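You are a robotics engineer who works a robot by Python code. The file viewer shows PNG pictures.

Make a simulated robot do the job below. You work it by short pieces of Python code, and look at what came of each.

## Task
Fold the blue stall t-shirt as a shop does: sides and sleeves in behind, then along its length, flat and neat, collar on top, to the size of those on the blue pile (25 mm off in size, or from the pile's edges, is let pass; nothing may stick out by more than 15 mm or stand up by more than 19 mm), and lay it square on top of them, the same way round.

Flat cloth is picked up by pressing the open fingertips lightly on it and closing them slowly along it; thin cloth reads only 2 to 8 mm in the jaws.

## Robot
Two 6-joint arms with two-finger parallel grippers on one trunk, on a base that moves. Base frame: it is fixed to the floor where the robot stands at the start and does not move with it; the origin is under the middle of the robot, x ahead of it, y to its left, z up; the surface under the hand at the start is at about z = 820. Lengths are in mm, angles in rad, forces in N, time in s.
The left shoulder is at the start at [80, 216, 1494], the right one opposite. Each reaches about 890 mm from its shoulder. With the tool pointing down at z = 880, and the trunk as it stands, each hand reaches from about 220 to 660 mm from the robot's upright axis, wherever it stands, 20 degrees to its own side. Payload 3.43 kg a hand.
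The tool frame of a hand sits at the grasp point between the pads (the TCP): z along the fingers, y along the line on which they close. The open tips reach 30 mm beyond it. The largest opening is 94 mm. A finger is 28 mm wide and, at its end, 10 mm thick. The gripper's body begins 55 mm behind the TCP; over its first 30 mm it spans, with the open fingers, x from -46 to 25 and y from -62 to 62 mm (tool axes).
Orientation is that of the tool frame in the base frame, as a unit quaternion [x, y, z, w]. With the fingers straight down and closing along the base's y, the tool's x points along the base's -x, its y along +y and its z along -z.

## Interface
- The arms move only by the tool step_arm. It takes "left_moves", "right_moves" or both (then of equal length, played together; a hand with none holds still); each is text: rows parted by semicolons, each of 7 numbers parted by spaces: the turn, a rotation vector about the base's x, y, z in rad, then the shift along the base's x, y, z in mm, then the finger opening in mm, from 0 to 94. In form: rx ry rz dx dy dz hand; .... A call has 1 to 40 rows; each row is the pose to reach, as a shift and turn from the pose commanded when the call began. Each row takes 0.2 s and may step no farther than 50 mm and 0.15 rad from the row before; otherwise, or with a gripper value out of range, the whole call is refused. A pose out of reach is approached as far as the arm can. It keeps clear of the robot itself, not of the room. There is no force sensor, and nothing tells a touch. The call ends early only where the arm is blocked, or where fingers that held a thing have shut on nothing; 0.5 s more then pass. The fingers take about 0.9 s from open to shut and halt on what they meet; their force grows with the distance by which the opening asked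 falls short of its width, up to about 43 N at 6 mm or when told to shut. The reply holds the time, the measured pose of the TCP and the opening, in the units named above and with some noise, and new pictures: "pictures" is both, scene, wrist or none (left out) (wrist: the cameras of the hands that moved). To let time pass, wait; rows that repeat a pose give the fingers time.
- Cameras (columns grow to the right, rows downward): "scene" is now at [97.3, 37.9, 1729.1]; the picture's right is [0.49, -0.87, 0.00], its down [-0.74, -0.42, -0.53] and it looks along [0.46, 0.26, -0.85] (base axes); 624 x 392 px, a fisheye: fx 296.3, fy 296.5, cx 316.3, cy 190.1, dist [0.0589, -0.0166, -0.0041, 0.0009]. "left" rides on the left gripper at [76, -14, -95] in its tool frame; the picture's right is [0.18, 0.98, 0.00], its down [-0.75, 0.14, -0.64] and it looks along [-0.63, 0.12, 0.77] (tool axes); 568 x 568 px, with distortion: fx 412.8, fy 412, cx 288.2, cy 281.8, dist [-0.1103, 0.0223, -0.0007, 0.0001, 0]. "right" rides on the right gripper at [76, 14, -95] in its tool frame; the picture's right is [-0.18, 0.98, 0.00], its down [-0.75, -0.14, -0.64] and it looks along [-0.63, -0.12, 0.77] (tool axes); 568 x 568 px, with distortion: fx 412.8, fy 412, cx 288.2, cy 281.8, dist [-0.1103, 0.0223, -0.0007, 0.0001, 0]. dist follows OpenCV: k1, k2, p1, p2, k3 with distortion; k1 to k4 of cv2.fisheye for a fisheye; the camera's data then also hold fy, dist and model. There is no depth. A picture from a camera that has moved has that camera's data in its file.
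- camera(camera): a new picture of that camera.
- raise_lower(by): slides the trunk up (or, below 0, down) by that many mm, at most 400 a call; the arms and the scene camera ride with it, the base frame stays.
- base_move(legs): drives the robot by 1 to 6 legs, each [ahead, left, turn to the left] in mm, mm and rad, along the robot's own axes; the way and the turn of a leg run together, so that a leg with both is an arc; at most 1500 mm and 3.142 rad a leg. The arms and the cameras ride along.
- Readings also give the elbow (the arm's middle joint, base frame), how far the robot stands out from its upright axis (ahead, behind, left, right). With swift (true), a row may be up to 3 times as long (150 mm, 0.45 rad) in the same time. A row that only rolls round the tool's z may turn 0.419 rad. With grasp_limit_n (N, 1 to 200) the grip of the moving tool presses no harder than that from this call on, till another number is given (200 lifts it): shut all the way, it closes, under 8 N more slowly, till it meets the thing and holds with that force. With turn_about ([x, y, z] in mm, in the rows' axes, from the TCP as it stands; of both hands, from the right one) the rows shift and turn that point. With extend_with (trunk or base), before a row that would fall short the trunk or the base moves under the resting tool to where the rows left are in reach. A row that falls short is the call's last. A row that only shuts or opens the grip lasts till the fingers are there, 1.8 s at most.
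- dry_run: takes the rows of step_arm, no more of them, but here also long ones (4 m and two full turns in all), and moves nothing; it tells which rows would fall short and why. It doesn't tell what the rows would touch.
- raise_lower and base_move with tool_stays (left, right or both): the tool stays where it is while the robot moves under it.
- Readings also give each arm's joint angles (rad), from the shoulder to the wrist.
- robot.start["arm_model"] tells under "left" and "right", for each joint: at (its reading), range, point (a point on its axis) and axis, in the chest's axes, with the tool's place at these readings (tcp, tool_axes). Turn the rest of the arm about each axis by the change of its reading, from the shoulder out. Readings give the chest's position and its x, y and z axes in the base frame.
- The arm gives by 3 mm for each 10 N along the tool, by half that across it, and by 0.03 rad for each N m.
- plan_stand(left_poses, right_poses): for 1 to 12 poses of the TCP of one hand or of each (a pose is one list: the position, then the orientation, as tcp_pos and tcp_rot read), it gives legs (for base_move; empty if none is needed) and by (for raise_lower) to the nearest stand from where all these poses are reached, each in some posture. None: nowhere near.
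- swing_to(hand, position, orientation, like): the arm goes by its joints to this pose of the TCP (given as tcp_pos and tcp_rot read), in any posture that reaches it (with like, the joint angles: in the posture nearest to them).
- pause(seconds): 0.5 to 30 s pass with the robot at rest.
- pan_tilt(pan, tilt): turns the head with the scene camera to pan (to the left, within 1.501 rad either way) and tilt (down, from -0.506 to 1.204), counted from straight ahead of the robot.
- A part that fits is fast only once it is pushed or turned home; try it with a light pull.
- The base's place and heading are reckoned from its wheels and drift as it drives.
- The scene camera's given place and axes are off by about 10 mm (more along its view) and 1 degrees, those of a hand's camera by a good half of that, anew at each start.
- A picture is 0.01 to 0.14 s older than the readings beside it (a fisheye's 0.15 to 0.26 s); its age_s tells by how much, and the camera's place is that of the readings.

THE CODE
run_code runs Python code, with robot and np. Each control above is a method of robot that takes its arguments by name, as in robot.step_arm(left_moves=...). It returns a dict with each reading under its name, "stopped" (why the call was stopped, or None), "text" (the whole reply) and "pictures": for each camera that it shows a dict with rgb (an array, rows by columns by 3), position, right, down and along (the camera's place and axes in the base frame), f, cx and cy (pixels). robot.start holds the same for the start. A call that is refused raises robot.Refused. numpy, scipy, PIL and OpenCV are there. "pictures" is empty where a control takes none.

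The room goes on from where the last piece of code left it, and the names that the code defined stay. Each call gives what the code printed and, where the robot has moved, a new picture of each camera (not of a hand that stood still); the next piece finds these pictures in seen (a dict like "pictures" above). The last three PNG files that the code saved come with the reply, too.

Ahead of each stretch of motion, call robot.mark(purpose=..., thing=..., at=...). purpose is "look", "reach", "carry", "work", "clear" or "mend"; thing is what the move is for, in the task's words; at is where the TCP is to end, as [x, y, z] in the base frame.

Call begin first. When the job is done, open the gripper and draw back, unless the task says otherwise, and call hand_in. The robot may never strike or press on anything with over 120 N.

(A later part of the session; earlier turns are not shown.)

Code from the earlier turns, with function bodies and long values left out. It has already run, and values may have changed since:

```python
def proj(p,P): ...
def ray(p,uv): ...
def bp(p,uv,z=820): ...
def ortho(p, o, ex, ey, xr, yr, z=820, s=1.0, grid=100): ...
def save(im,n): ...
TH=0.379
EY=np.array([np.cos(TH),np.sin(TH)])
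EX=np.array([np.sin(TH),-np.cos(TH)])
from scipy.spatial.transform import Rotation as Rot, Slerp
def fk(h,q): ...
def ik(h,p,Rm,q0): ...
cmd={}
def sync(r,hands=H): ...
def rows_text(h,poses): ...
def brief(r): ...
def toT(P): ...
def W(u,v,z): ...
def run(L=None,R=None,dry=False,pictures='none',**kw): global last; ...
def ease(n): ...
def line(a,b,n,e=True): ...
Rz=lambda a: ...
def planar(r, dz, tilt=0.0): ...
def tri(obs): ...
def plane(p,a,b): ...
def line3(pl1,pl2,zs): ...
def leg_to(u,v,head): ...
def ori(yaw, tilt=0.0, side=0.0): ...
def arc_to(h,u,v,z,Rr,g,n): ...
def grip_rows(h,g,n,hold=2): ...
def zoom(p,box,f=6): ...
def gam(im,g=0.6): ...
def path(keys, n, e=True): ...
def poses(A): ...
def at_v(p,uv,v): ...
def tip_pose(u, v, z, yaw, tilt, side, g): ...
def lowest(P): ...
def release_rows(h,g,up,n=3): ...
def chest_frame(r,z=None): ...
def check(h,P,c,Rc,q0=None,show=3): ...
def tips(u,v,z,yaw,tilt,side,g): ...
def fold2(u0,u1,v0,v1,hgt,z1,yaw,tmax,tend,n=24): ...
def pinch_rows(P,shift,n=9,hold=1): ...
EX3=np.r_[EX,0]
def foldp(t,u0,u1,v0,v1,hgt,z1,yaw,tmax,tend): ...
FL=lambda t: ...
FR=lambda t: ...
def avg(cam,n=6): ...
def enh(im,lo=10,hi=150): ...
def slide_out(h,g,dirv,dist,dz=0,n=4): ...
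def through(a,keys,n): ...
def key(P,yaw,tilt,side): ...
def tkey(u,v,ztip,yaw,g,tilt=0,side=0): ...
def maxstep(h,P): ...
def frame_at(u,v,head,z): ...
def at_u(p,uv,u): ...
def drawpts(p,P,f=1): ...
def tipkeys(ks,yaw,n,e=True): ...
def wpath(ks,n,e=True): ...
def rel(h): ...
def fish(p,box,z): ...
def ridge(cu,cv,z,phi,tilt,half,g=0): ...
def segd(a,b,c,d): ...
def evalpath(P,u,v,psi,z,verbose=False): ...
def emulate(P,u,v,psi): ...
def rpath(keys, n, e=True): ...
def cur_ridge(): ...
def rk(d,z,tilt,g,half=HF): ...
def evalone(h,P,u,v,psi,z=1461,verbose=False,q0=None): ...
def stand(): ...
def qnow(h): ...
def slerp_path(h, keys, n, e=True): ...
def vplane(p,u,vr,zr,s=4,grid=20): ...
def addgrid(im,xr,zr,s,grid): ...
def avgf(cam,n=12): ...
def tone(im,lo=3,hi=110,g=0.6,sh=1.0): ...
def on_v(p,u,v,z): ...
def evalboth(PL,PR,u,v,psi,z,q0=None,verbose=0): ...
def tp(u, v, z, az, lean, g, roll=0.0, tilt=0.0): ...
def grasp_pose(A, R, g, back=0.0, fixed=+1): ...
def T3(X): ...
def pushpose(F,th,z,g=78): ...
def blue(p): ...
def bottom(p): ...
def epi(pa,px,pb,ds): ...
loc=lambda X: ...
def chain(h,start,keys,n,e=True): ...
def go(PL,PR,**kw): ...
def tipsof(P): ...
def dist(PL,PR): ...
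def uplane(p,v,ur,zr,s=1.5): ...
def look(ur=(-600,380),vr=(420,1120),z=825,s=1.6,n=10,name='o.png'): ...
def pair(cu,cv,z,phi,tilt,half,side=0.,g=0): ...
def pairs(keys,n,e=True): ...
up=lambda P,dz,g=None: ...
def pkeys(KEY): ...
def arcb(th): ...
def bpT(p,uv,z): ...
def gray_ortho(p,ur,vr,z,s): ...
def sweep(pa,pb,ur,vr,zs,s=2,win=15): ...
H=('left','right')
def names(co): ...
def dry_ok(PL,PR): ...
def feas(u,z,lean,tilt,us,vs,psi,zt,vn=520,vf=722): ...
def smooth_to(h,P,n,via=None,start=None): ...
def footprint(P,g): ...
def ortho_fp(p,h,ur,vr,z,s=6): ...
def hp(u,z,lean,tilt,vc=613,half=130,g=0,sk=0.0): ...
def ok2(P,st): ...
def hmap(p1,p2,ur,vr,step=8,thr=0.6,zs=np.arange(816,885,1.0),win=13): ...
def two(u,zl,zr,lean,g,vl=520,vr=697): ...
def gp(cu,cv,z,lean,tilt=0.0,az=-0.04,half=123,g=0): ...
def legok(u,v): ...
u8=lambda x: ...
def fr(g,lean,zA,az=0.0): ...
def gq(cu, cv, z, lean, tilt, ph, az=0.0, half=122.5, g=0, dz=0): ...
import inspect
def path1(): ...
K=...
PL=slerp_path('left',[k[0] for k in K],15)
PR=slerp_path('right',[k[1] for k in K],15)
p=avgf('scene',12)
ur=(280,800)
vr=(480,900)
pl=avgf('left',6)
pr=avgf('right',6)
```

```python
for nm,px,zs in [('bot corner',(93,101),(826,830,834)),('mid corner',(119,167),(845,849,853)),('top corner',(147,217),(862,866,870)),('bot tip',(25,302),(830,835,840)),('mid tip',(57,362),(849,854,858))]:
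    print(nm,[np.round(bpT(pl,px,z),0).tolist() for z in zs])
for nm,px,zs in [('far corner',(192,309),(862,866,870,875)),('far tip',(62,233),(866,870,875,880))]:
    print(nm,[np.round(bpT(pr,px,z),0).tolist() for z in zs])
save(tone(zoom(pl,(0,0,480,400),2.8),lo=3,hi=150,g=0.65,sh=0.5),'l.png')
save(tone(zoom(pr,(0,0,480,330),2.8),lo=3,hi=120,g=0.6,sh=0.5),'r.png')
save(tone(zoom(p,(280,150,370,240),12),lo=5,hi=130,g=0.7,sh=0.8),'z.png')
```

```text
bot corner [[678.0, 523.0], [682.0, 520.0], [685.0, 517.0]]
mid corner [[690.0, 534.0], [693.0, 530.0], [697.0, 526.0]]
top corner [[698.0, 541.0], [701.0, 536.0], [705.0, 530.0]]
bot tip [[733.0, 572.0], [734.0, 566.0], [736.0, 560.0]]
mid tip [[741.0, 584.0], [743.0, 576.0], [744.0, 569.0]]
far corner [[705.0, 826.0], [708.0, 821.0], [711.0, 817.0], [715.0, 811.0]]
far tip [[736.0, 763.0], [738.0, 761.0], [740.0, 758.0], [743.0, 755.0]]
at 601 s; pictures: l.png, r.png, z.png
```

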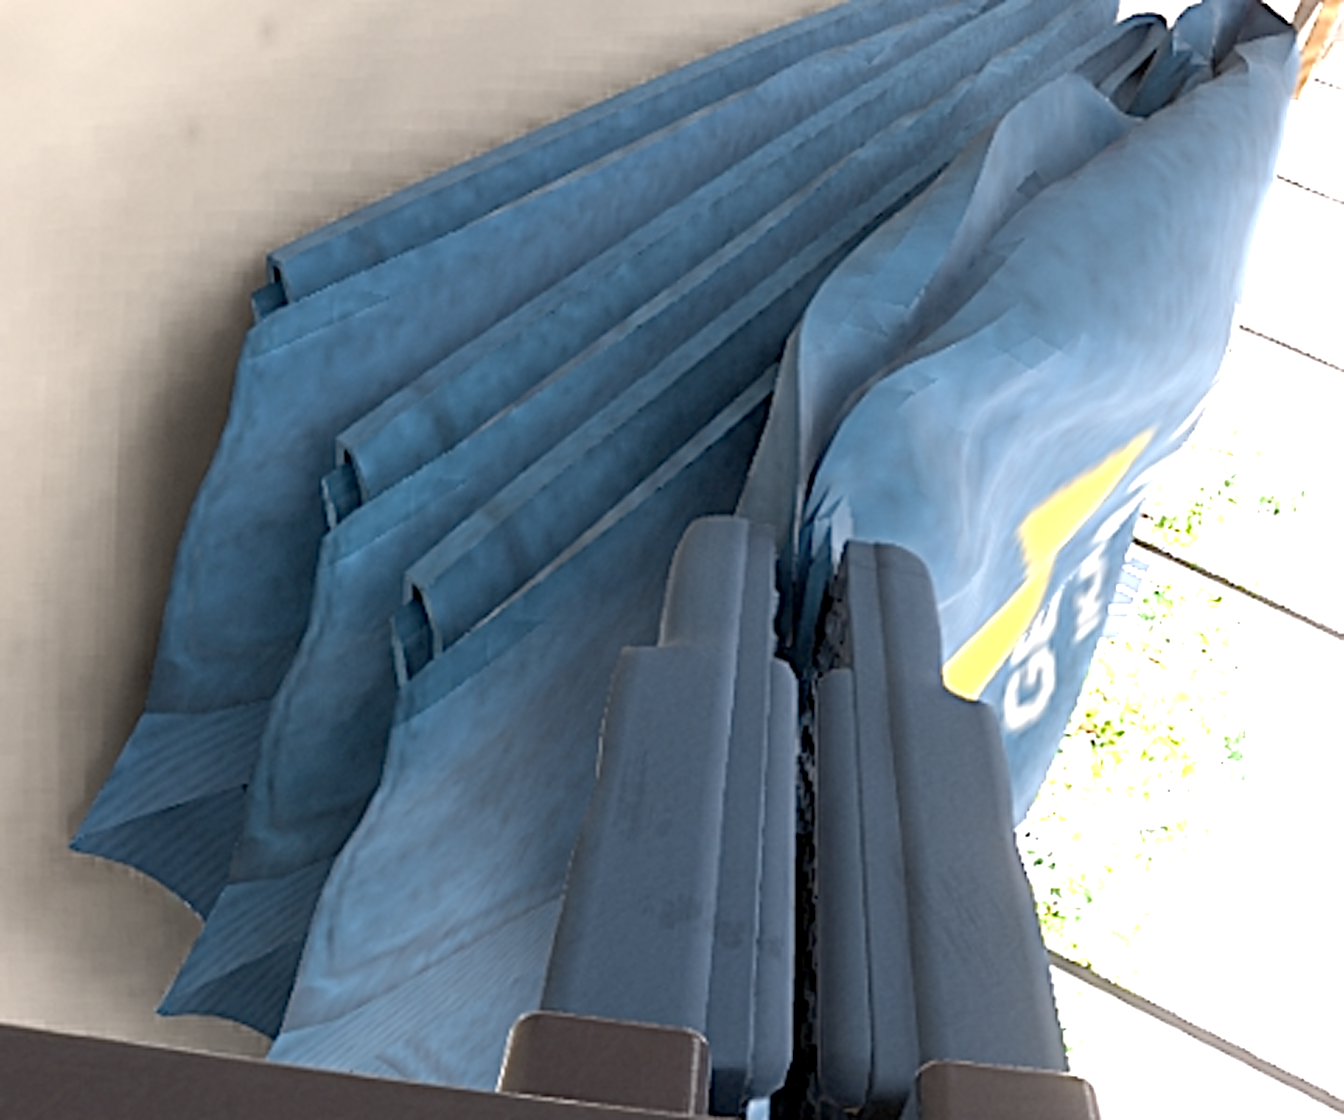

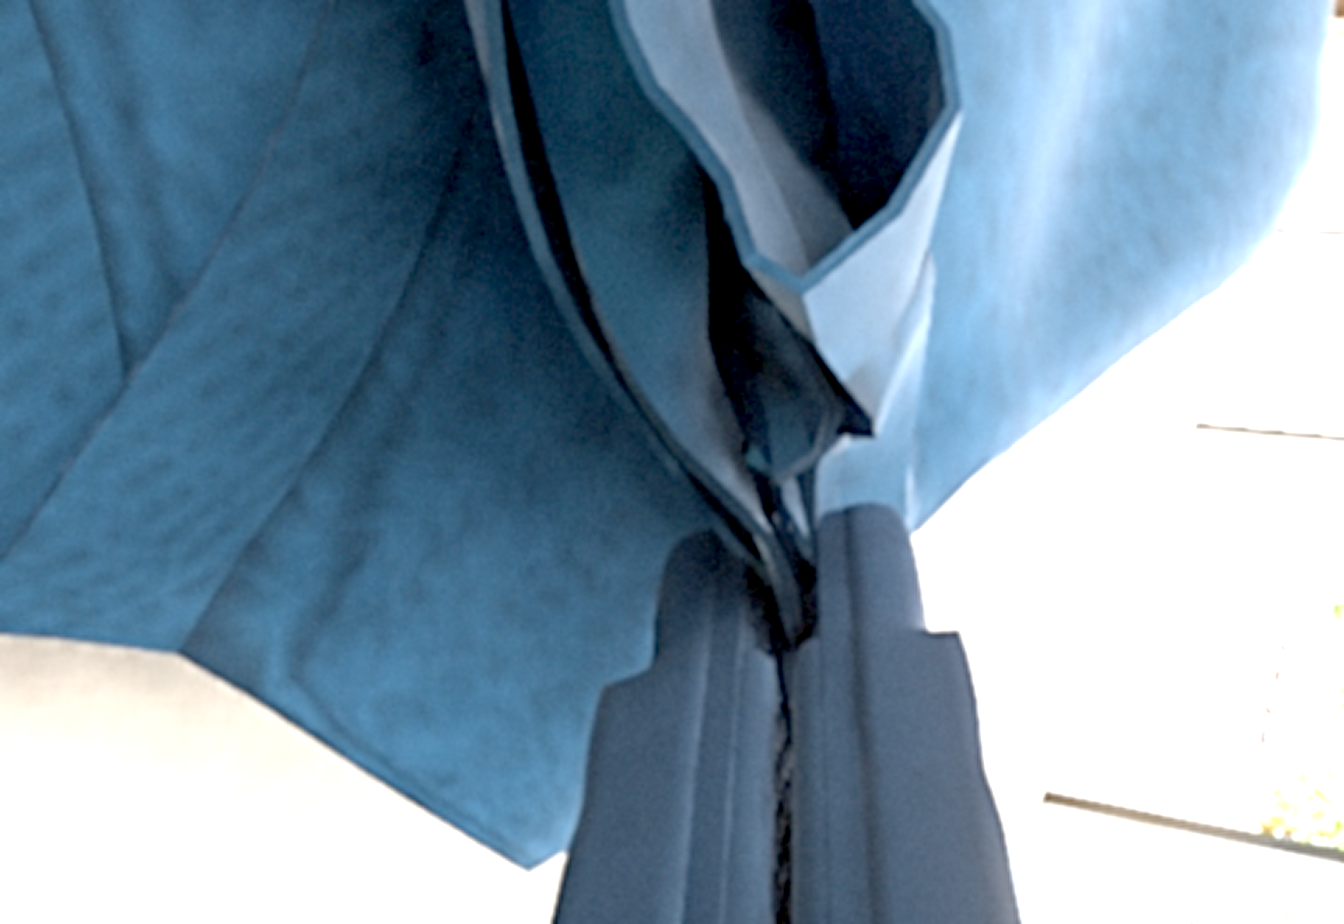

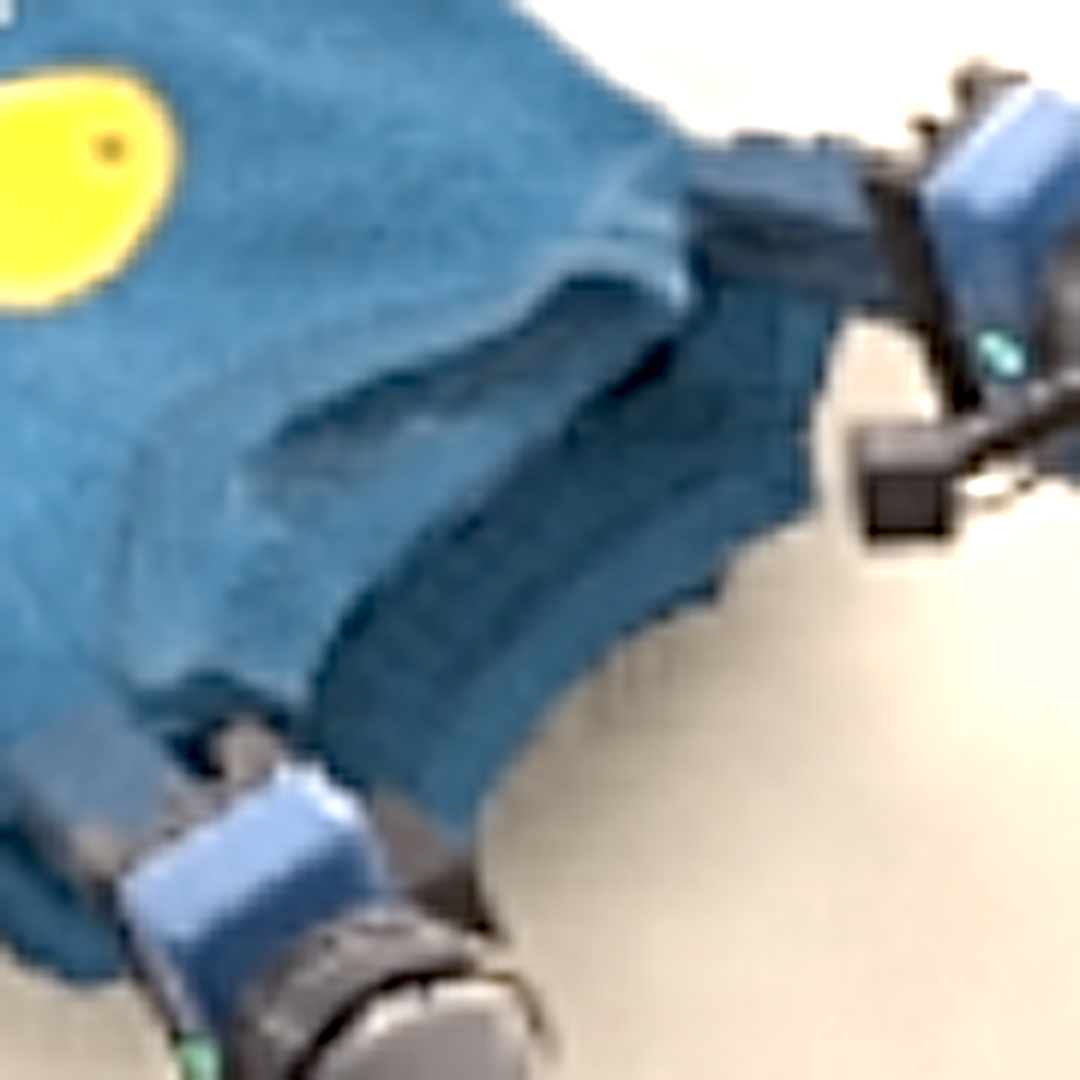

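```python
X,e=tri([(pr,(287.5,103.6)),(p,(337.1,175.4))]); print(T3(X),e)
for px in [(287.5,103.6),(342,38),(311,155),(281,170),(178,40),(200,105),(245,168)]:
    print(px,[np.round(bpT(pr,px,z),0).tolist() for z in (890,900,910,920,930)])
X,e=tri([(pl,(376,182)),(p,(272.5,183))]); print('fish tail',T3(X),e)
X,e=tri([(pl,(412,154)),(p,(260.5,172))]); print('fish tail',T3(X),e)
X,e=tri([(pl,(337,246)),(p,(272.5,183))]); print('fish tail',T3(X),e)
ur=(360,720); 
for v in (540,):
    save(addgrid(tone(uplane(pl,v,ur,(820,960),s=4),lo=3,hi=150,g=0.65,sh=0.5),ur,(820,960),4,20),'o.png')
```

```text
[702.  745.8 919.1] [2.6, 2.6]
(287.5, 103.6) [[651.0, 764.0], [669.0, 757.0], [688.0, 749.0], [706.0, 742.0], [725.0, 734.0]]
(342, 38) [[591.0, 757.0], [618.0, 751.0], [645.0, 744.0], [672.0, 738.0], [698.0, 731.0]]
(311, 155) [[637.0, 792.0], [657.0, 780.0], [678.0, 769.0], [698.0, 758.0], [719.0, 746.0]]
(281, 170) [[663.0, 784.0], [680.0, 774.0], [697.0, 764.0], [714.0, 753.0], [730.0, 743.0]]
(178, 40) [[699.0, 730.0], [711.0, 727.0], [722.0, 724.0], [734.0, 722.0], [746.0, 719.0]]
(200, 105) [[698.0, 746.0], [710.0, 741.0], [722.0, 736.0], [733.0, 731.0], [745.0, 726.0]]
(245, 168) [[685.0, 771.0], [699.0, 763.0], [712.0, 754.0], [726.0, 746.0], [740.0, 738.0]]
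fish tail [560.9 600.1 910.1] [2.5, 2.5]
fish tail [508.2 603.2 920.5] [0.4, 0.4]
fish tail [578.3 614.5 909. ] [20.0, 20.0]
at 601 s; pictures: o.png
```

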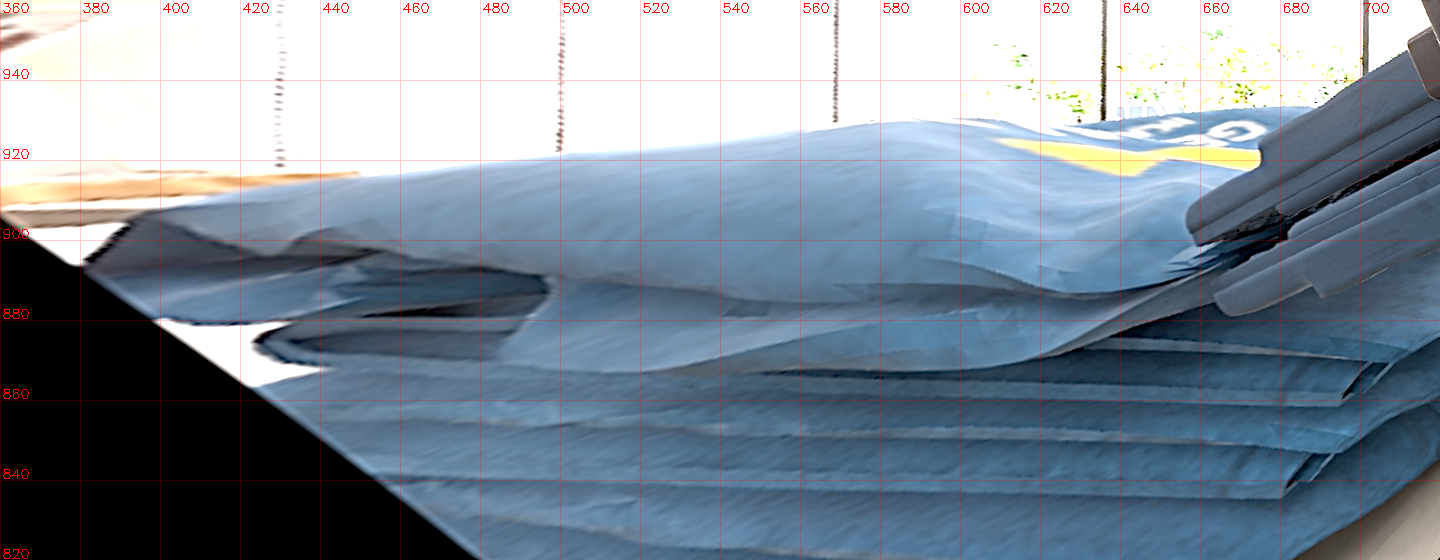

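```python
E=gq(684,673.5,896.5,-1.15,0.05,1.0,-0.035,124.5)
PL=smooth_to('left',E[0],4); PR=smooth_to('right',E[1],4)
def opened(P,g,g0=6.5):
    y=P[1].apply([0,1,0]); s=1 if y[2]>0 else -1
    return (P[0]+s*y*(g-g0)/2,P[1],g)
robot.mark(purpose='carry',thing='folded blue t-shirt square on the blue pile',at=[float(a) for a in PR[-1][0]])
print(evalboth(PL,PR,*stand())[0])
r=go(PL,PR)
p=avgf('scene',10)
ur=(330,800); vr=(480,900)
save(addgrid(tone(ortho(p,(0,0),EX,EY,ur,vr,z=905,s=2.5,grid=0),lo=10,hi=190,g=0.7,sh=0.8),ur,vr,2.5,50),'o.png')
pl2=avgf('left',6); pr2=avgf('right',6)
save(np.hstack([tone(q['rgb'],lo=3,hi=190,g=0.65,sh=0.5) for q in (pl2,pr2)]),'b.png')
```

```text
{'err': 0.0, 'clear': 202.62, 'q5': 0.67, 'q5min': 0.82, 'elb': 214.34, 'q3min': 0.86, 'q3max': 1.44, 'q4': 1.21, 'q6': 0.07, 'dq': 0.02}
every row is in reach
t 602.5 stopped None chest z 1400.7 base [575.2, -948.9, 1.08]
  left uvz [706.  542.6 908.8] grip 6.5 err [0.4 0.5 0.4] rot err 0.004 q [-0.73  0.1   1.41 -1.16 -1.34  0.01] elb z 1044.0
  right uvz [715.8 797.  909.2] grip 6.3 err [0.6 0.2 0.5] rot err 0.005 q [ 0.06  0.49  0.86  1.21 -0.84  0.01] elb z 1099.0
at 603 s; pictures: scene, right, left, o.png, b.png
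```

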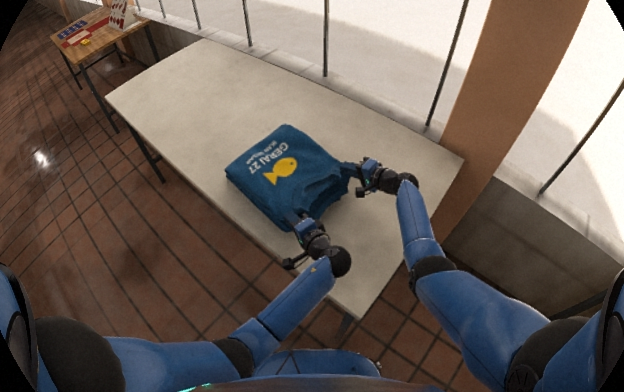

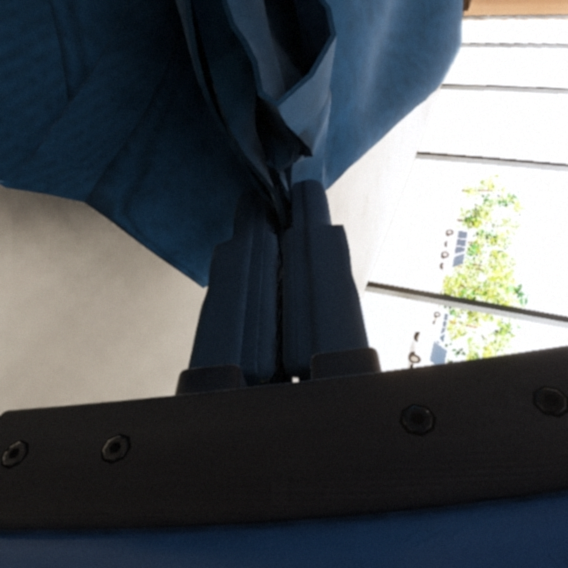

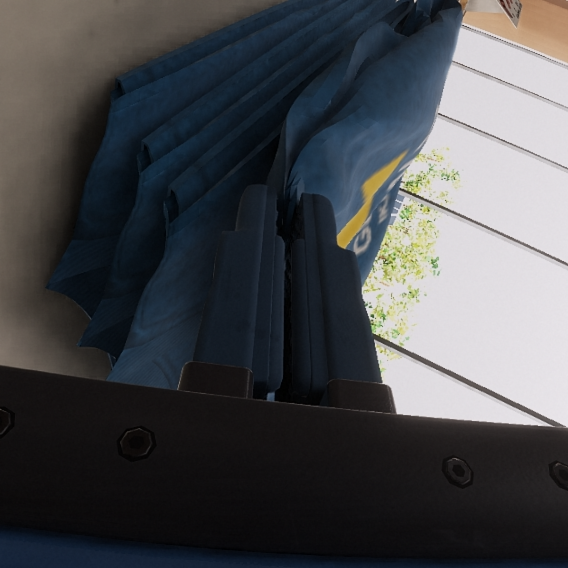

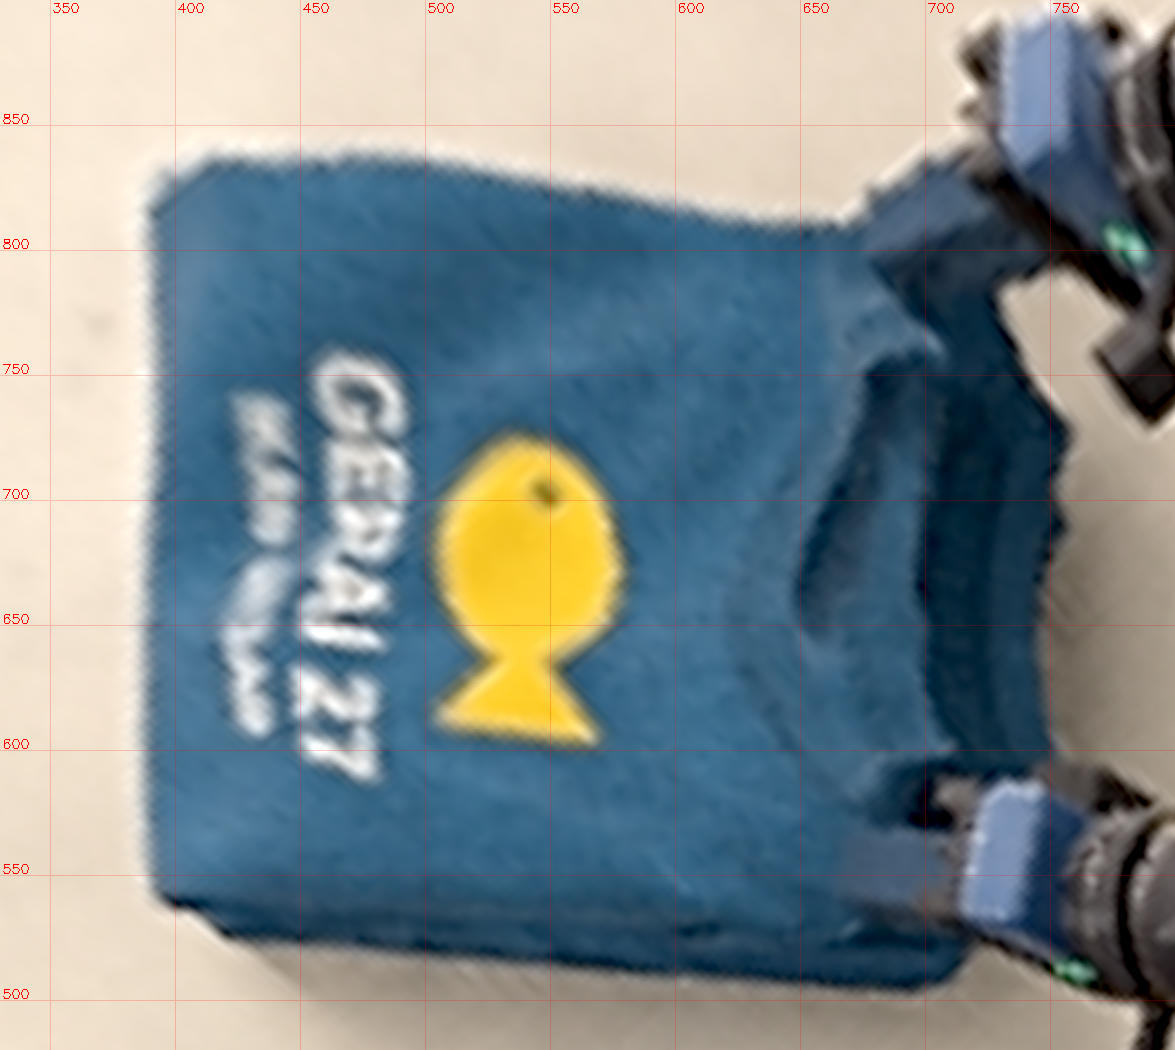

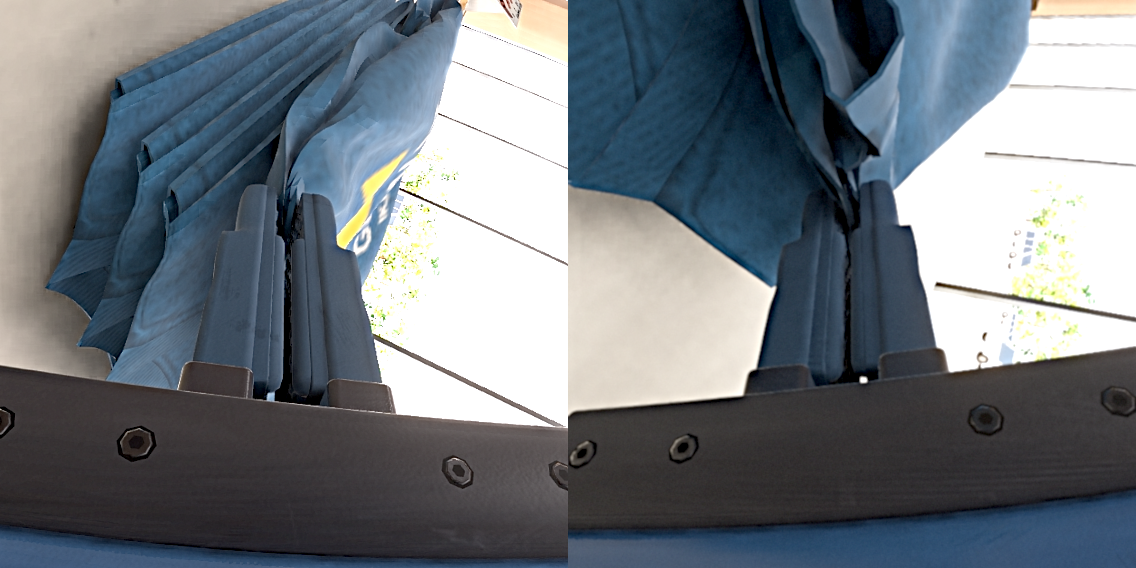

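```python
O=(opened(cmd['left'],24),opened(cmd['right'],24))
B=gq(742,670,915,-1.0,0.08,1.0,-0.035,128,24)
Vv=[(o[0]+EX3*28+np.array([0,0,1.5]),o[1],24) for o in O]
PL=[opened(cmd['left'],12),opened(cmd['left'],18),O[0],O[0]]+chain('left',O[0],[Vv[0],B[0]],8)
PR=[opened(cmd['right'],12),opened(cmd['right'],18),O[1],O[1]]+chain('right',O[1],[Vv[1],B[1]],8)
print(evalboth(PL,PR,*stand())[0]); print(dry_ok(PL,PR))
for P in PL[3:]: print(np.round([T3(P[0]+P[1].apply([x,y,30])) for x in (-14,14) for y in (-P[2]/2-10,P[2]/2+10)],0)[[0,1,2,3],2].min(), T3(tipsof(P)))
```

```text
{'err': 0.0, 'clear': 176.98, 'q5': 0.51, 'q5min': 0.84, 'elb': 206.96, 'q3min': 0.87, 'q3max': 1.6, 'q4': 1.2, 'q6': 0.32, 'dq': 0.06}
(True, 'every row is in reach\nevery row is in reach')
884.0 [676.2 549.5 904.5]
884.0 [686.2 549.8 904.8]
885.0 [699.  550.  905.5]
886.0 [709.2 548.5 906.7]
887.0 [718.9 546.4 908.2]
889.0 [727.3 544.4 910. ]
892.0 [733.2 543.  911.9]
894.0 [736.4 542.3 913.6]
895.0 [737.5 542.1 915. ]
at 603 s; pictures: scene
```

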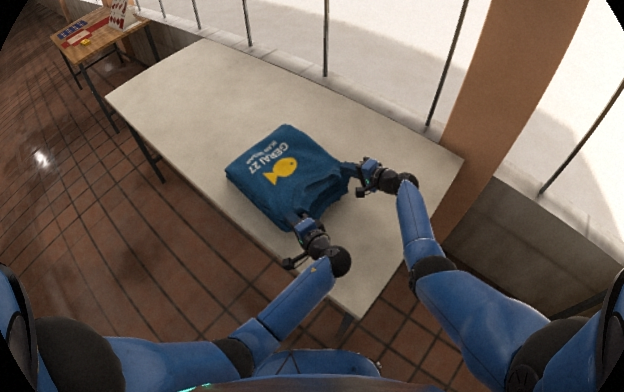

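```python
robot.mark(purpose='clear',thing='folded blue t-shirt',at=[float(a) for a in PR[-1][0]])
r=go(PL,PR)
p=avgf('scene',12)
ur=(330,800); vr=(480,900)
save(addgrid(tone(ortho(p,(0,0),EX,EY,ur,vr,z=900,s=2.5,grid=0),lo=10,hi=190,g=0.7,sh=0.8),ur,vr,2.5,50),'o.png')
pl3=avgf('left',6); pr3=avgf('right',6)
save(tone(zoom(pl3,(0,0,480,400),2.6),lo=3,hi=150,g=0.65,sh=0.5),'l.png')
save(tone(zoom(pr3,(0,0,480,330),2.6),lo=3,hi=120,g=0.6,sh=0.5),'r.png')
```

```text
every row is in reach
t 605.9 stopped None chest z 1400.7 base [575.2, -948.9, 1.08]
  left uvz [762.  535.3 931.1] grip 24.5 err [0.4 0.2 0.4] rot err 0.004 q [-0.84  0.08  1.59 -1.01 -1.5  -0.07] elb z 1043.0
  right uvz [772.3 795.8 931.2] grip 24.3 err [ 0.3 -0.5  0.1] rot err 0.006 q [ 0.12  0.35  1.24  0.88 -1.03  0.33] elb z 1073.0
at 606 s; pictures: scene, right, left, o.png, l.png, r.png
```

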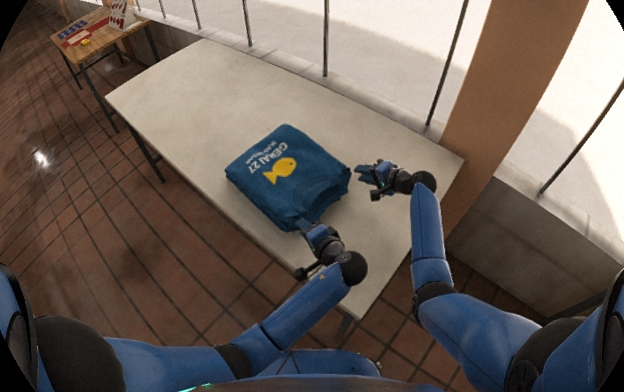

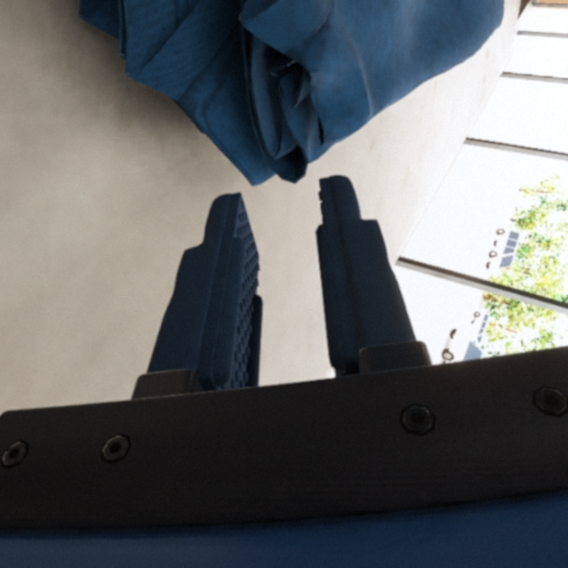

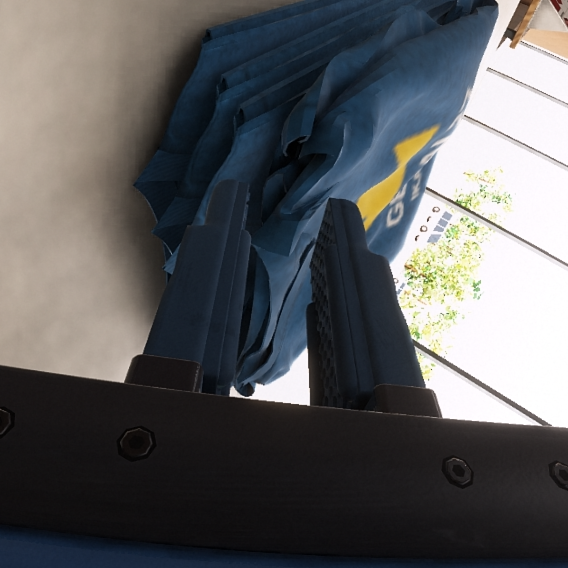

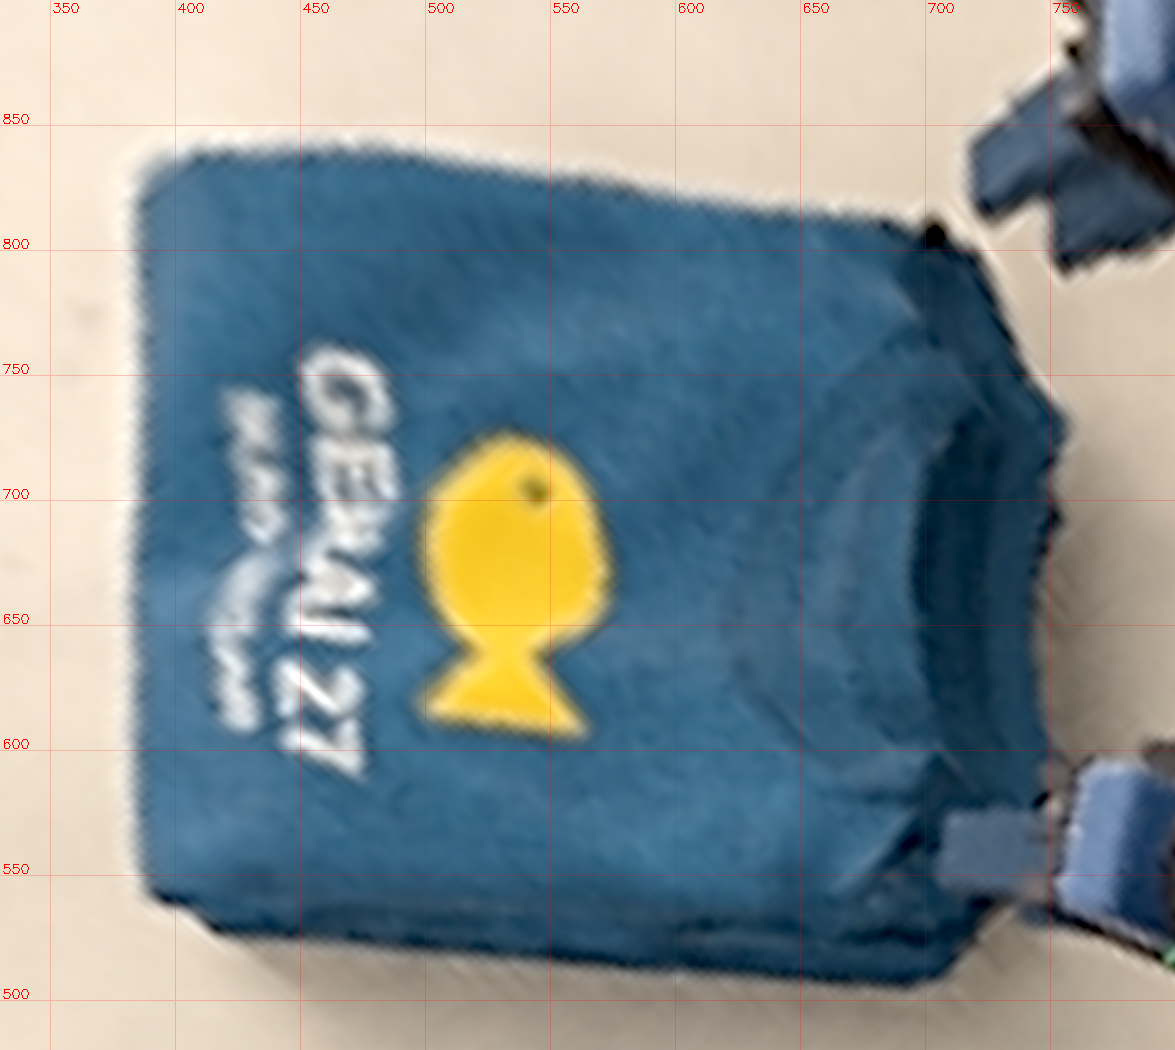

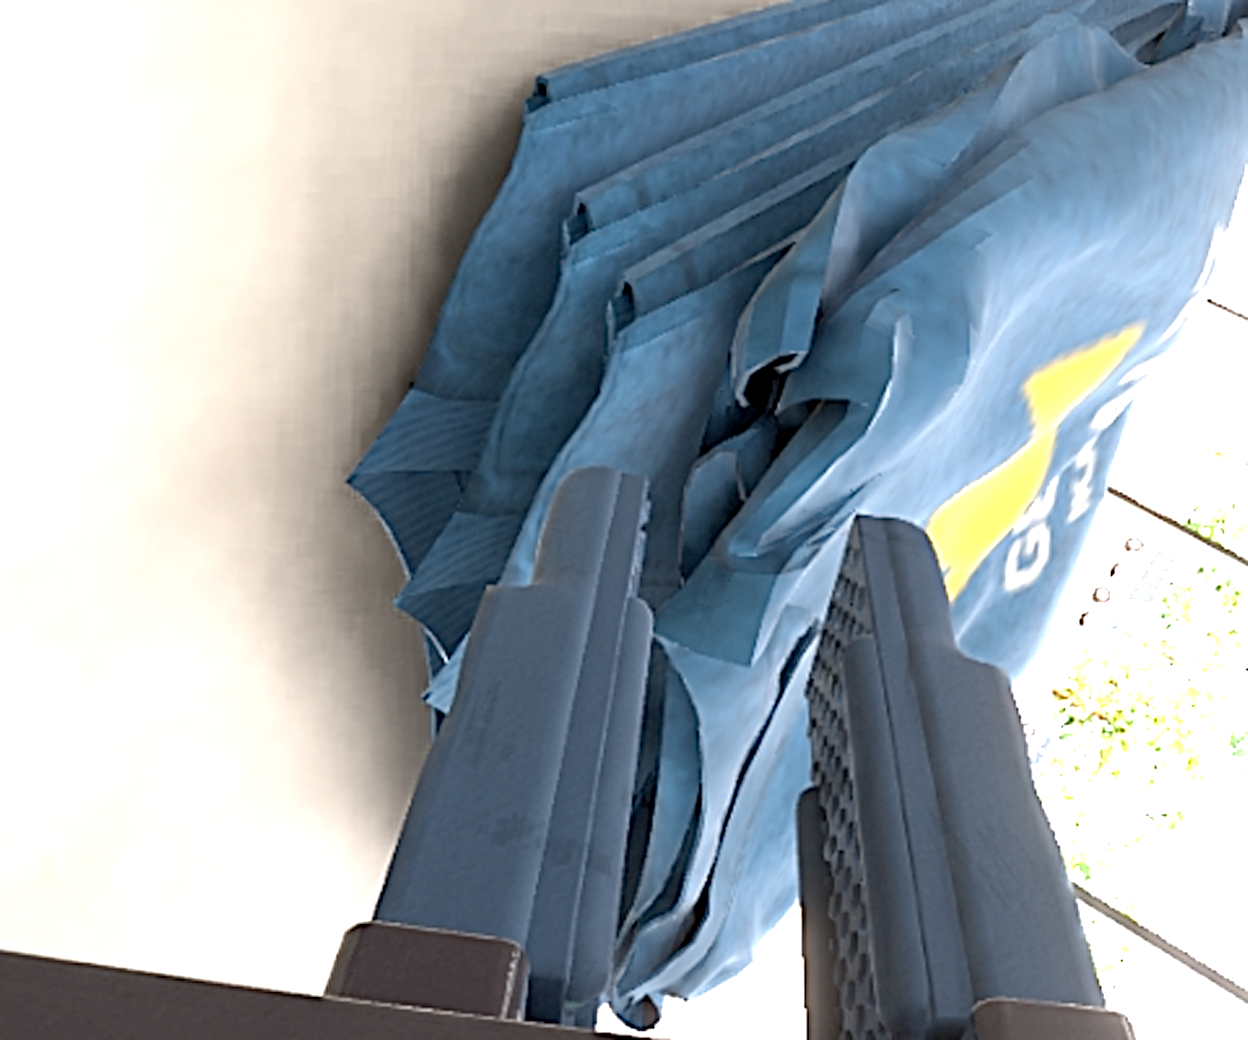

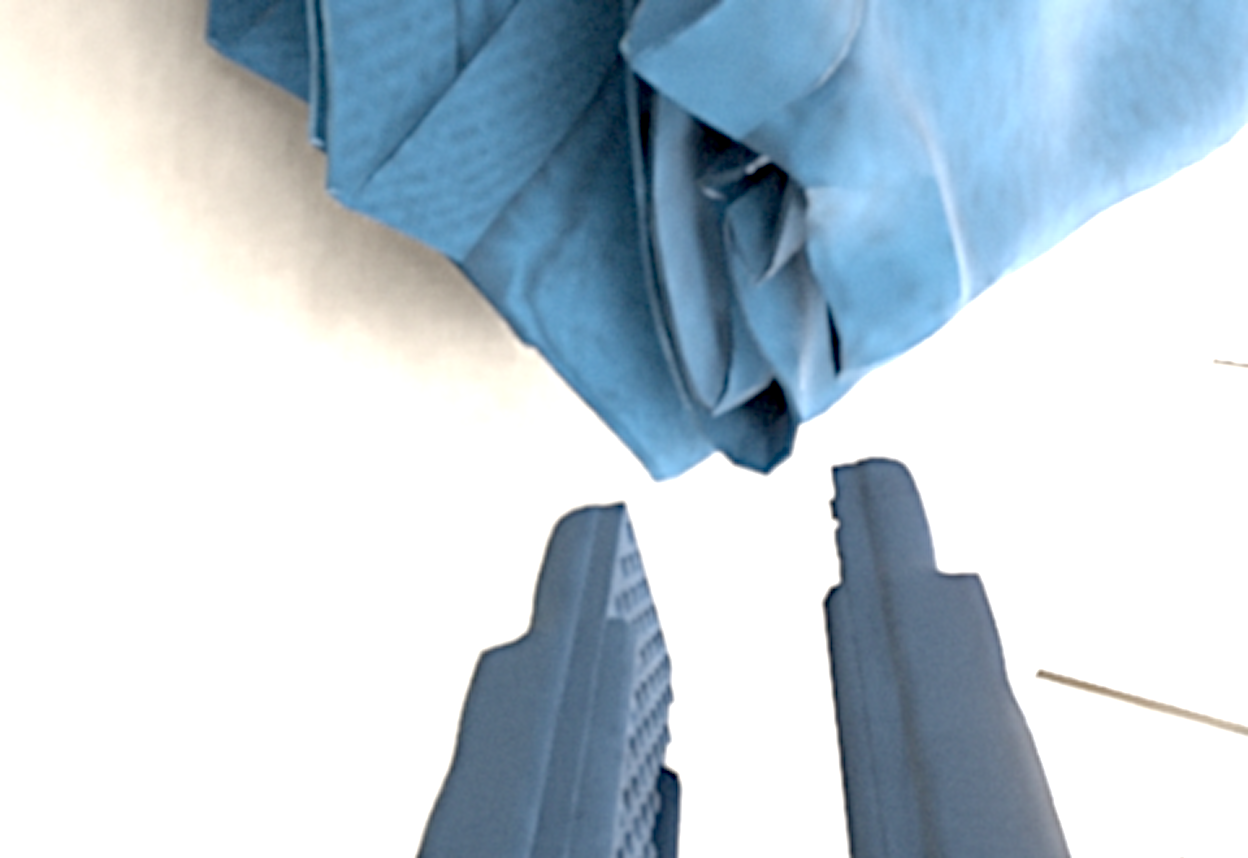

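```python
def campose(h,P):
    off=np.array([76,-14 if h=='left' else 14,-95.]); s=1 if h=='left' else -1
    rt=np.array([0.18*s,0.98,0]); dn=np.array([-0.75,0.14*s,-0.64]); al=np.array([-0.63,0.12*s,0.77])
    q=dict(pl3 if h=='left' else pr3); q['position']=P[0]+P[1].apply(off); q['right']=P[1].apply(rt); q['down']=P[1].apply(dn); q['along']=P[1].apply(al); return q
corn=np.array([W(390,540,890),W(390,830,890),W(745,820,890),W(745,530,890),W(560,680,900)])
S=stand()
def test(h,P):
    q=campose(h,P); uv=proj(q,corn); return T3(q['position']), uv.round(0).tolist()
for a in [(690,560,1130,0.0,-0.35,0.0),(720,540,1150,0.2,-0.4,0.05),(700,540,1180,0.0,-0.35,0.0)]:
    P=tp(a[0],a[1],a[2],a[3],a[4],70,0,a[5]); print('L',a,test('left',P))
for a in [(740,780,1150,0.5,-0.3,-0.3),(760,780,1150,1.0,-0.0,-0.3),(720,800,1150,0.0,-0.4,-0.5),(760,760,1180,0.5,-0.3,-0.3)]:
    P=tp(a[0],a[1],a[2],a[3],a[4],70,0,a[5]); print('R',a,test('right',P))
```

```text
L (690, 560, 1130, 0.0, -0.35, 0.0) (array([ 746. ,  484. , 1242.6]), [[479.0, 73.0], [390.0, 281.0], [129.0, 302.0], [109.0, 5.0], [308.0, 194.0]])
L (720, 540, 1150, 0.2, -0.4, 0.05) (array([ 795.4,  472.3, 1256.4]), [[442.0, 127.0], [337.0, 296.0], [94.0, 286.0], [140.0, 8.0], [282.0, 208.0]])
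L (700, 540, 1180, 0.0, -0.35, 0.0) (array([ 756. ,  464. , 1292.6]), [[450.0, 79.0], [375.0, 270.0], [135.0, 286.0], [122.0, 24.0], [296.0, 187.0]])
R (740, 780, 1150, 0.5, -0.3, -0.3) (array([ 797.1,  763.6, 1284.4]), [[515.0, 30.0], [452.0, 262.0], [175.0, 215.0], [228.0, -120.0], [378.0, 109.0]])
R (760, 780, 1150, 1.0, -0.0, -0.3) (array([ 816.4,  766.5, 1285. ]), [[573.0, 204.0], [407.0, 355.0], [210.0, 172.0], [435.0, -65.0], [430.0, 195.0]])
R (720, 800, 1150, 0.0, -0.4, -0.5) (array([ 755.8,  791.1, 1292.3]), [[420.0, -94.0], [496.0, 156.0], [205.0, 259.0], [90.0, -36.0], [330.0, 61.0]])
R (760, 760, 1180, 0.5, -0.3, -0.3) (array([ 817.1,  743.6, 1314.4]), [[502.0, 56.0], [444.0, 271.0], [188.0, 232.0], [237.0, -71.0], [373.0, 133.0]])
at 606 s; pictures: none, as the robot has not moved
```

```python
from scipy.optimize import minimize
def cost(a,h,pos):
    P=tp(pos[0],pos[1],pos[2],a[0],a[1],80,0,a[2]); uv=proj(campose(h,P),corn[:4])
    c=np.sum(np.clip(25-uv[:,1],0,None)**2+np.clip(uv[:,1]-290,0,None)**2+np.clip(35-uv[:,0],0,None)**2+np.clip(uv[:,0]-535,0,None)**2)
    return c/100+(P[1]*cmd[h][1].inv()).magnitude()**2*3
res={}
for h,pos in (('left',(720,530,1170)),('right',(770,790,1180))):
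    o=minimize(cost,[0.2,-0.4,0],args=(h,pos),method='Nelder-Mead'); a=o.x
    res[h]=tp(pos[0],pos[1],pos[2],a[0],a[1],80,0,a[2]); print(h,a.round(2),o.fun,test(h,res[h]))
print(ok2((res['left'],res['right']),S))
PL=smooth_to('left',res['left'],12,via=cmd['left'][0]+np.array([0,0,120])+EX3*10); PR=smooth_to('right',res['right'],12,via=cmd['right'][0]+np.array([0,0,120])+EX3*20)
print(evalboth(PL,PR,*S)[0],maxstep('left',PL),maxstep('right',PR)); print(dry_ok(PL,PR))
```

```text
left [-0.1  -0.62  0.04] 0.5174129532833925 (array([ 796.5,  442.1, 1259.5]), [[380.0, 25.0], [332.0, 220.0], [108.0, 291.0], [45.0, 24.0], [251.0, 160.0]])
right [ 1.3  -2.46  2.24] 9.718291068809028 (array([ 867.3,  817.9, 1286.6]), [[391.0, 262.0], [210.0, 291.0], [178.0, 34.0], [472.0, 23.0], [318.0, 191.0]])
(False, {'err': 63.71, 'clear': 189.11, 'q5': -0.0, 'q5min': 2.01, 'elb': 245.35, 'q3min': 0.71, 'q3max': 2.09, 'q4': 0.8, 'q6': 0.92, 'dq': 0.0})
{'err': 63.71, 'clear': 178.71, 'q5': -0.0, 'q5min': 1.11, 'elb': 207.38, 'q3min': 0.71, 'q3max': 2.09, 'q4': 0.99, 'q6': 0.92, 'dq': 0.17} (np.float64(28.5), 0.043) (np.float64(30.0), 0.191)
(False, 'left hand would fall short: row 9, 10, 11, 12 (row 9: joint 5 at its end (1 is at the shoulder); short by 28.0 mm and 0.035 rad; no clear posture reaches the last pose from here; it does with the base -141.0 mm ahead and 141.0 to the left; it does with the tool turned by [0.227, -0.087, -0.105] rad about the base axes; with extend_with the robot looks for a place from which the rows are in reach)\nright hand would fall short: row 9, 10, 11, 12 (row 9: joint 5 at its end (1 is at the shoulder); short by 21.0 mm and 0.122 rad; no clear posture reaches the last pose from here; it does with the tool turned by [0.419, 0.279, -0.105] rad about the base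 axes; with extend_with the robot looks for a place from which the rows are in reach)\nleft hand would fall short: row 9, 10, 11, 12 (row 9: joint 5 at its end (1 is at the shoulder); short by 28.0 mm and 0.035 rad; no clear posture reaches the last pose from here; it does with the base -141.0 mm ahead and 141.0 to the left; it does with the tool turned by [0.227, -0.087, -0.105] rad about the base axes; with extend_with the robot looks for a place from which the rows are in reach)\nright hand would fall short: row 9, 10, 11, 12 (row 9: joint 5 at its end (1 is at the shoulder); short by 21.0 mm and 0.122 rad; no clear posture reaches the last pose from here; it does with the tool turned by [0.419, 0.279, -0.105] rad about the base axes; with extend_with the robot looks for a place from which the rows are in reach)')
at 606 s; pictures: scene
```

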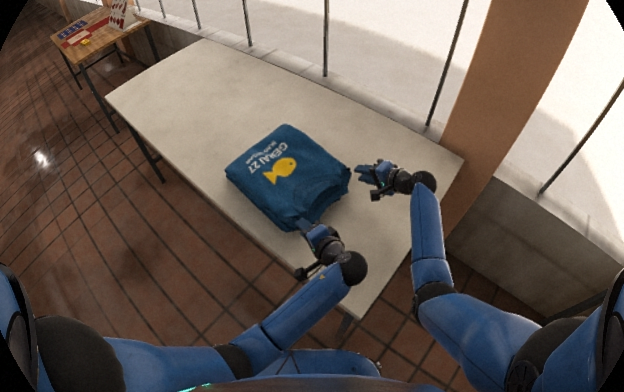

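```python
print({k:v for k,v in robot.start.items() if k not in ('pictures','arm_model','text')})
def posefromq(h,q,st):
    c,Rc=frame_at(st[0],st[1],TH+st[2],st[3]); t,Rm,pts=fk(h,q); return (c+Rc@t,Rot.from_matrix(Rc@Rm),80),pts
print(posefromq('left',qnow('left'),S)[0][0],cmd['left'][0])
def costq(q,h,st,q0):
    P,pts=posefromq(h,q,st); cp=campose(h,P); uv=proj(cp,corn[:4]); d=np.linalg.norm(cp['position']-corn[4])
    c=np.sum(np.clip(22-uv[:,1],0,None)**2+np.clip(uv[:,1]-290,0,None)**2+np.clip(30-uv[:,0],0,None)**2+np.clip(uv[:,0]-538,0,None)**2)/100
    c+=np.clip(abs(q[4])-1.85,0,None)**2*1e3+np.clip(215-np.hypot(*pts[2][:2]),0,None)**2/10+np.clip(0.5-q[2],0,None)**2*100+np.clip(q[2]-2.0,0,None)**2*100
    t=T3(tipsof(P)); c+=np.clip(1020-t[2],0,None)**2/100+np.clip(d-480,0,None)**2/400
    cv=T3(cp['position']); c+=(np.clip(cv[1]-520,0,None)**2/200 if h=='left' else np.clip(720-cv[1],0,None)**2/200)
    return c+np.sum((q-q0)**2)
for zt in (1400,1500,1560):
    st=(S[0],S[1],S[2],zt); res={}
    for h in H:
        q0=qnow(h); o=minimize(costq,q0,args=(h,st,q0),method='Powell'); o=minimize(costq,o.x,args=(h,st,q0),method='BFGS')
        res[h]=posefromq(h,o.x,st)[0]; print(zt,h,o.x.round(2),round(o.fun,1),T3(tipsof(res[h])),test(h,res[h]))
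    print(ok2((res['left'],res['right']),st)); globals()['res%d'%zt]=res
```

```text
{'stopped': None, 't': 0.0, 'left_tcp_pos': [260.3, 289.5, 1031.6], 'left_tcp_rot': [0.001, 1.0, -0.001, -0.002], 'left_grip_width': 94.0, 'left_joint angles': [0.389, -0.414, 0.0, 2.384, 0.0, -1.974, -0.389], 'left_elbow': [-23.0, 173.0, 1147.0], 'right_tcp_pos': [524.8, 86.0, 1075.0], 'right_tcp_rot': [0.0, 1.0, 0.0, 0.0], 'right_grip_width': 94.0, 'right_joint angles': [-0.597, 0.567, 0.0, 1.347, 0.0, -1.915, 0.595], 'right_elbow': [267.0, -89.0, 1208.0], 'trunk travel left (down, up)': [-825.0, 15.0], 'robot x, y, heading': [0.4, 1.0, 0.002], 'stands out': [580.0, 330.0, 350.0, 310.0], 'chest position': [0.2, 0.1, 1493.8], 'chest axes': [[1.0, 0.0, -0.0002], [0.0, 1.0, -0.0001], [0.0002, 0.0001, 1.0]], 'head pan, tilt': [0.513, 1.012]}
[ 780.29501641 -510.16819581  931.52333072] [ 778.92305706 -510.07350913  930.68749575]
1400 left [-0.48  0.12  2.13 -0.39 -1.84 -0.12] 2.9 [ 696.2  510.3 1015.3] (array([ 778.7,  413.3, 1088.5]), [[496.0, 158.0], [329.0, 290.0], [57.0, 293.0], [109.0, 19.0], [285.0, 233.0]])
1400 right [ 0.44  0.35  1.3   1.39 -1.67  0.92] 1.2 [ 868.   770.  1019.4] (array([ 985.4,  769.8, 1107.8]), [[244.0, 22.0], [400.0, 149.0], [314.0, 291.0], [29.0, 65.0], [276.0, 107.0]])
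(True, {'err': 0.0, 'clear': 380.03, 'q5': 0.17, 'q5min': 1.67, 'elb': 234.43, 'q3min': 1.3, 'q3max': 2.13, 'q4': 1.39, 'q6': 0.92, 'dq': 0.0})
1500 left [-0.88 -0.01  1.81 -0.83 -1.55  0.14] 0.1 [ 777.7  522.5 1020. ] (array([ 867.8,  415.8, 1065.8]), [[472.0, 22.0], [348.0, 196.0], [139.0, 290.0], [173.0, 22.0], [316.0, 158.0]])
1500 right [ 0.43  0.21  1.17  1.44 -1.46  0.89] 0.9 [ 867.3  738.5 1019.5] (array([ 982.9,  736.1, 1110.3]), [[205.0, 42.0], [393.0, 120.0], [366.0, 290.0], [30.0, 155.0], [268.0, 119.0]])
(True, {'err': 0.0, 'clear': 240.15, 'q5': 0.46, 'q5min': 1.46, 'elb': 214.99, 'q3min': 1.16, 'q3max': 1.81, 'q4': 1.7, 'q6': 2.26, 'dq': 0.0})
1560 left [-0.87 -0.01  1.76 -0.83 -1.57  0.12] 0.1 [ 772.   511.2 1064. ] (array([ 864.1,  409.5, 1116.7]), [[423.0, 22.0], [326.0, 200.0], [119.0, 290.0], [118.0, 22.0], [282.0, 156.0]])
1560 right [ 0.26  0.2   1.05  1.43 -1.15  1.14] 1.1 [ 811.2  729.2 1019.4] (array([ 912.8,  735.5, 1125.4]), [[164.0, 49.0], [392.0, 57.0], [422.0, 290.0], [30.0, 266.0], [255.0, 119.0]])
(True, {'err': 0.0, 'clear': 217.61, 'q5': 0.43, 'q5min': 1.15, 'elb': 215.0, 'q3min': 1.05, 'q3max': 1.76, 'q4': 1.71, 'q6': 2.01, 'dq': 0.0})
at 606 s; pictures: none, as the robot has not moved
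```

```python
st=(S[0],S[1],S[2],1500)
for h in H: print(h,test(h,up(cmd[h],100)))
def costq2(q,h,st,q0,zc):
    P,pts=posefromq(h,q,st); cp=campose(h,P); cv=T3(cp['position'])
    return costq(q,h,st,q0)+np.clip(zc-cv[2],0,None)**2/100
resB={}
for h in H:
    q0=qnow(h); o=minimize(costq2,q0,args=(h,st,q0,1200),method='Powell'); o=minimize(costq2,o.x,args=(h,st,q0,1200),method='BFGS')
    resB[h]=posefromq(h,o.x,st)[0]; print(h,o.x.round(2),round(o.fun,1),T3(tipsof(resB[h])),test(h,resB[h]))
print(ok2((resB['left'],resB['right']),st))
```

```text
left (array([ 829.5,  437.8, 1062.6]), [[384.0, -37.0], [328.0, 190.0], [146.0, 365.0], [41.0, 76.0], [276.0, 164.0]])
right (array([ 841.4,  712.5, 1087.7]), [[-10000.0, -10000.0], [368.0, 38.0], [103.0, 205.0], [-10000.0, -10000.0], [264.0, -144.0]])
left [-0.68  0.23  2.02 -0.32 -1.85  1.  ] 2.1 [ 798.5  576.9 1117.4] (array([ 907.6,  521.1, 1198.6]), [[435.0, 277.0], [250.0, 258.0], [135.0, 57.0], [459.0, 22.0], [313.0, 196.0]])
right [ 0.29  0.17  1.57  1.12 -1.32  1.61] 2.0 [ 823.8  753.2 1081.2] (array([ 911.6,  752.4, 1199.1]), [[147.0, 31.0], [365.0, 54.0], [357.0, 290.0], [30.0, 254.0], [230.0, 119.0]])
(True, {'err': 0.0, 'clear': 243.54, 'q5': 0.16, 'q5min': 1.32, 'elb': 221.99, 'q3min': 1.57, 'q3max': 2.02, 'q4': 2.02, 'q6': 1.53, 'dq': 0.0})
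at 606 s; pictures: none, as the robot has not moved
```

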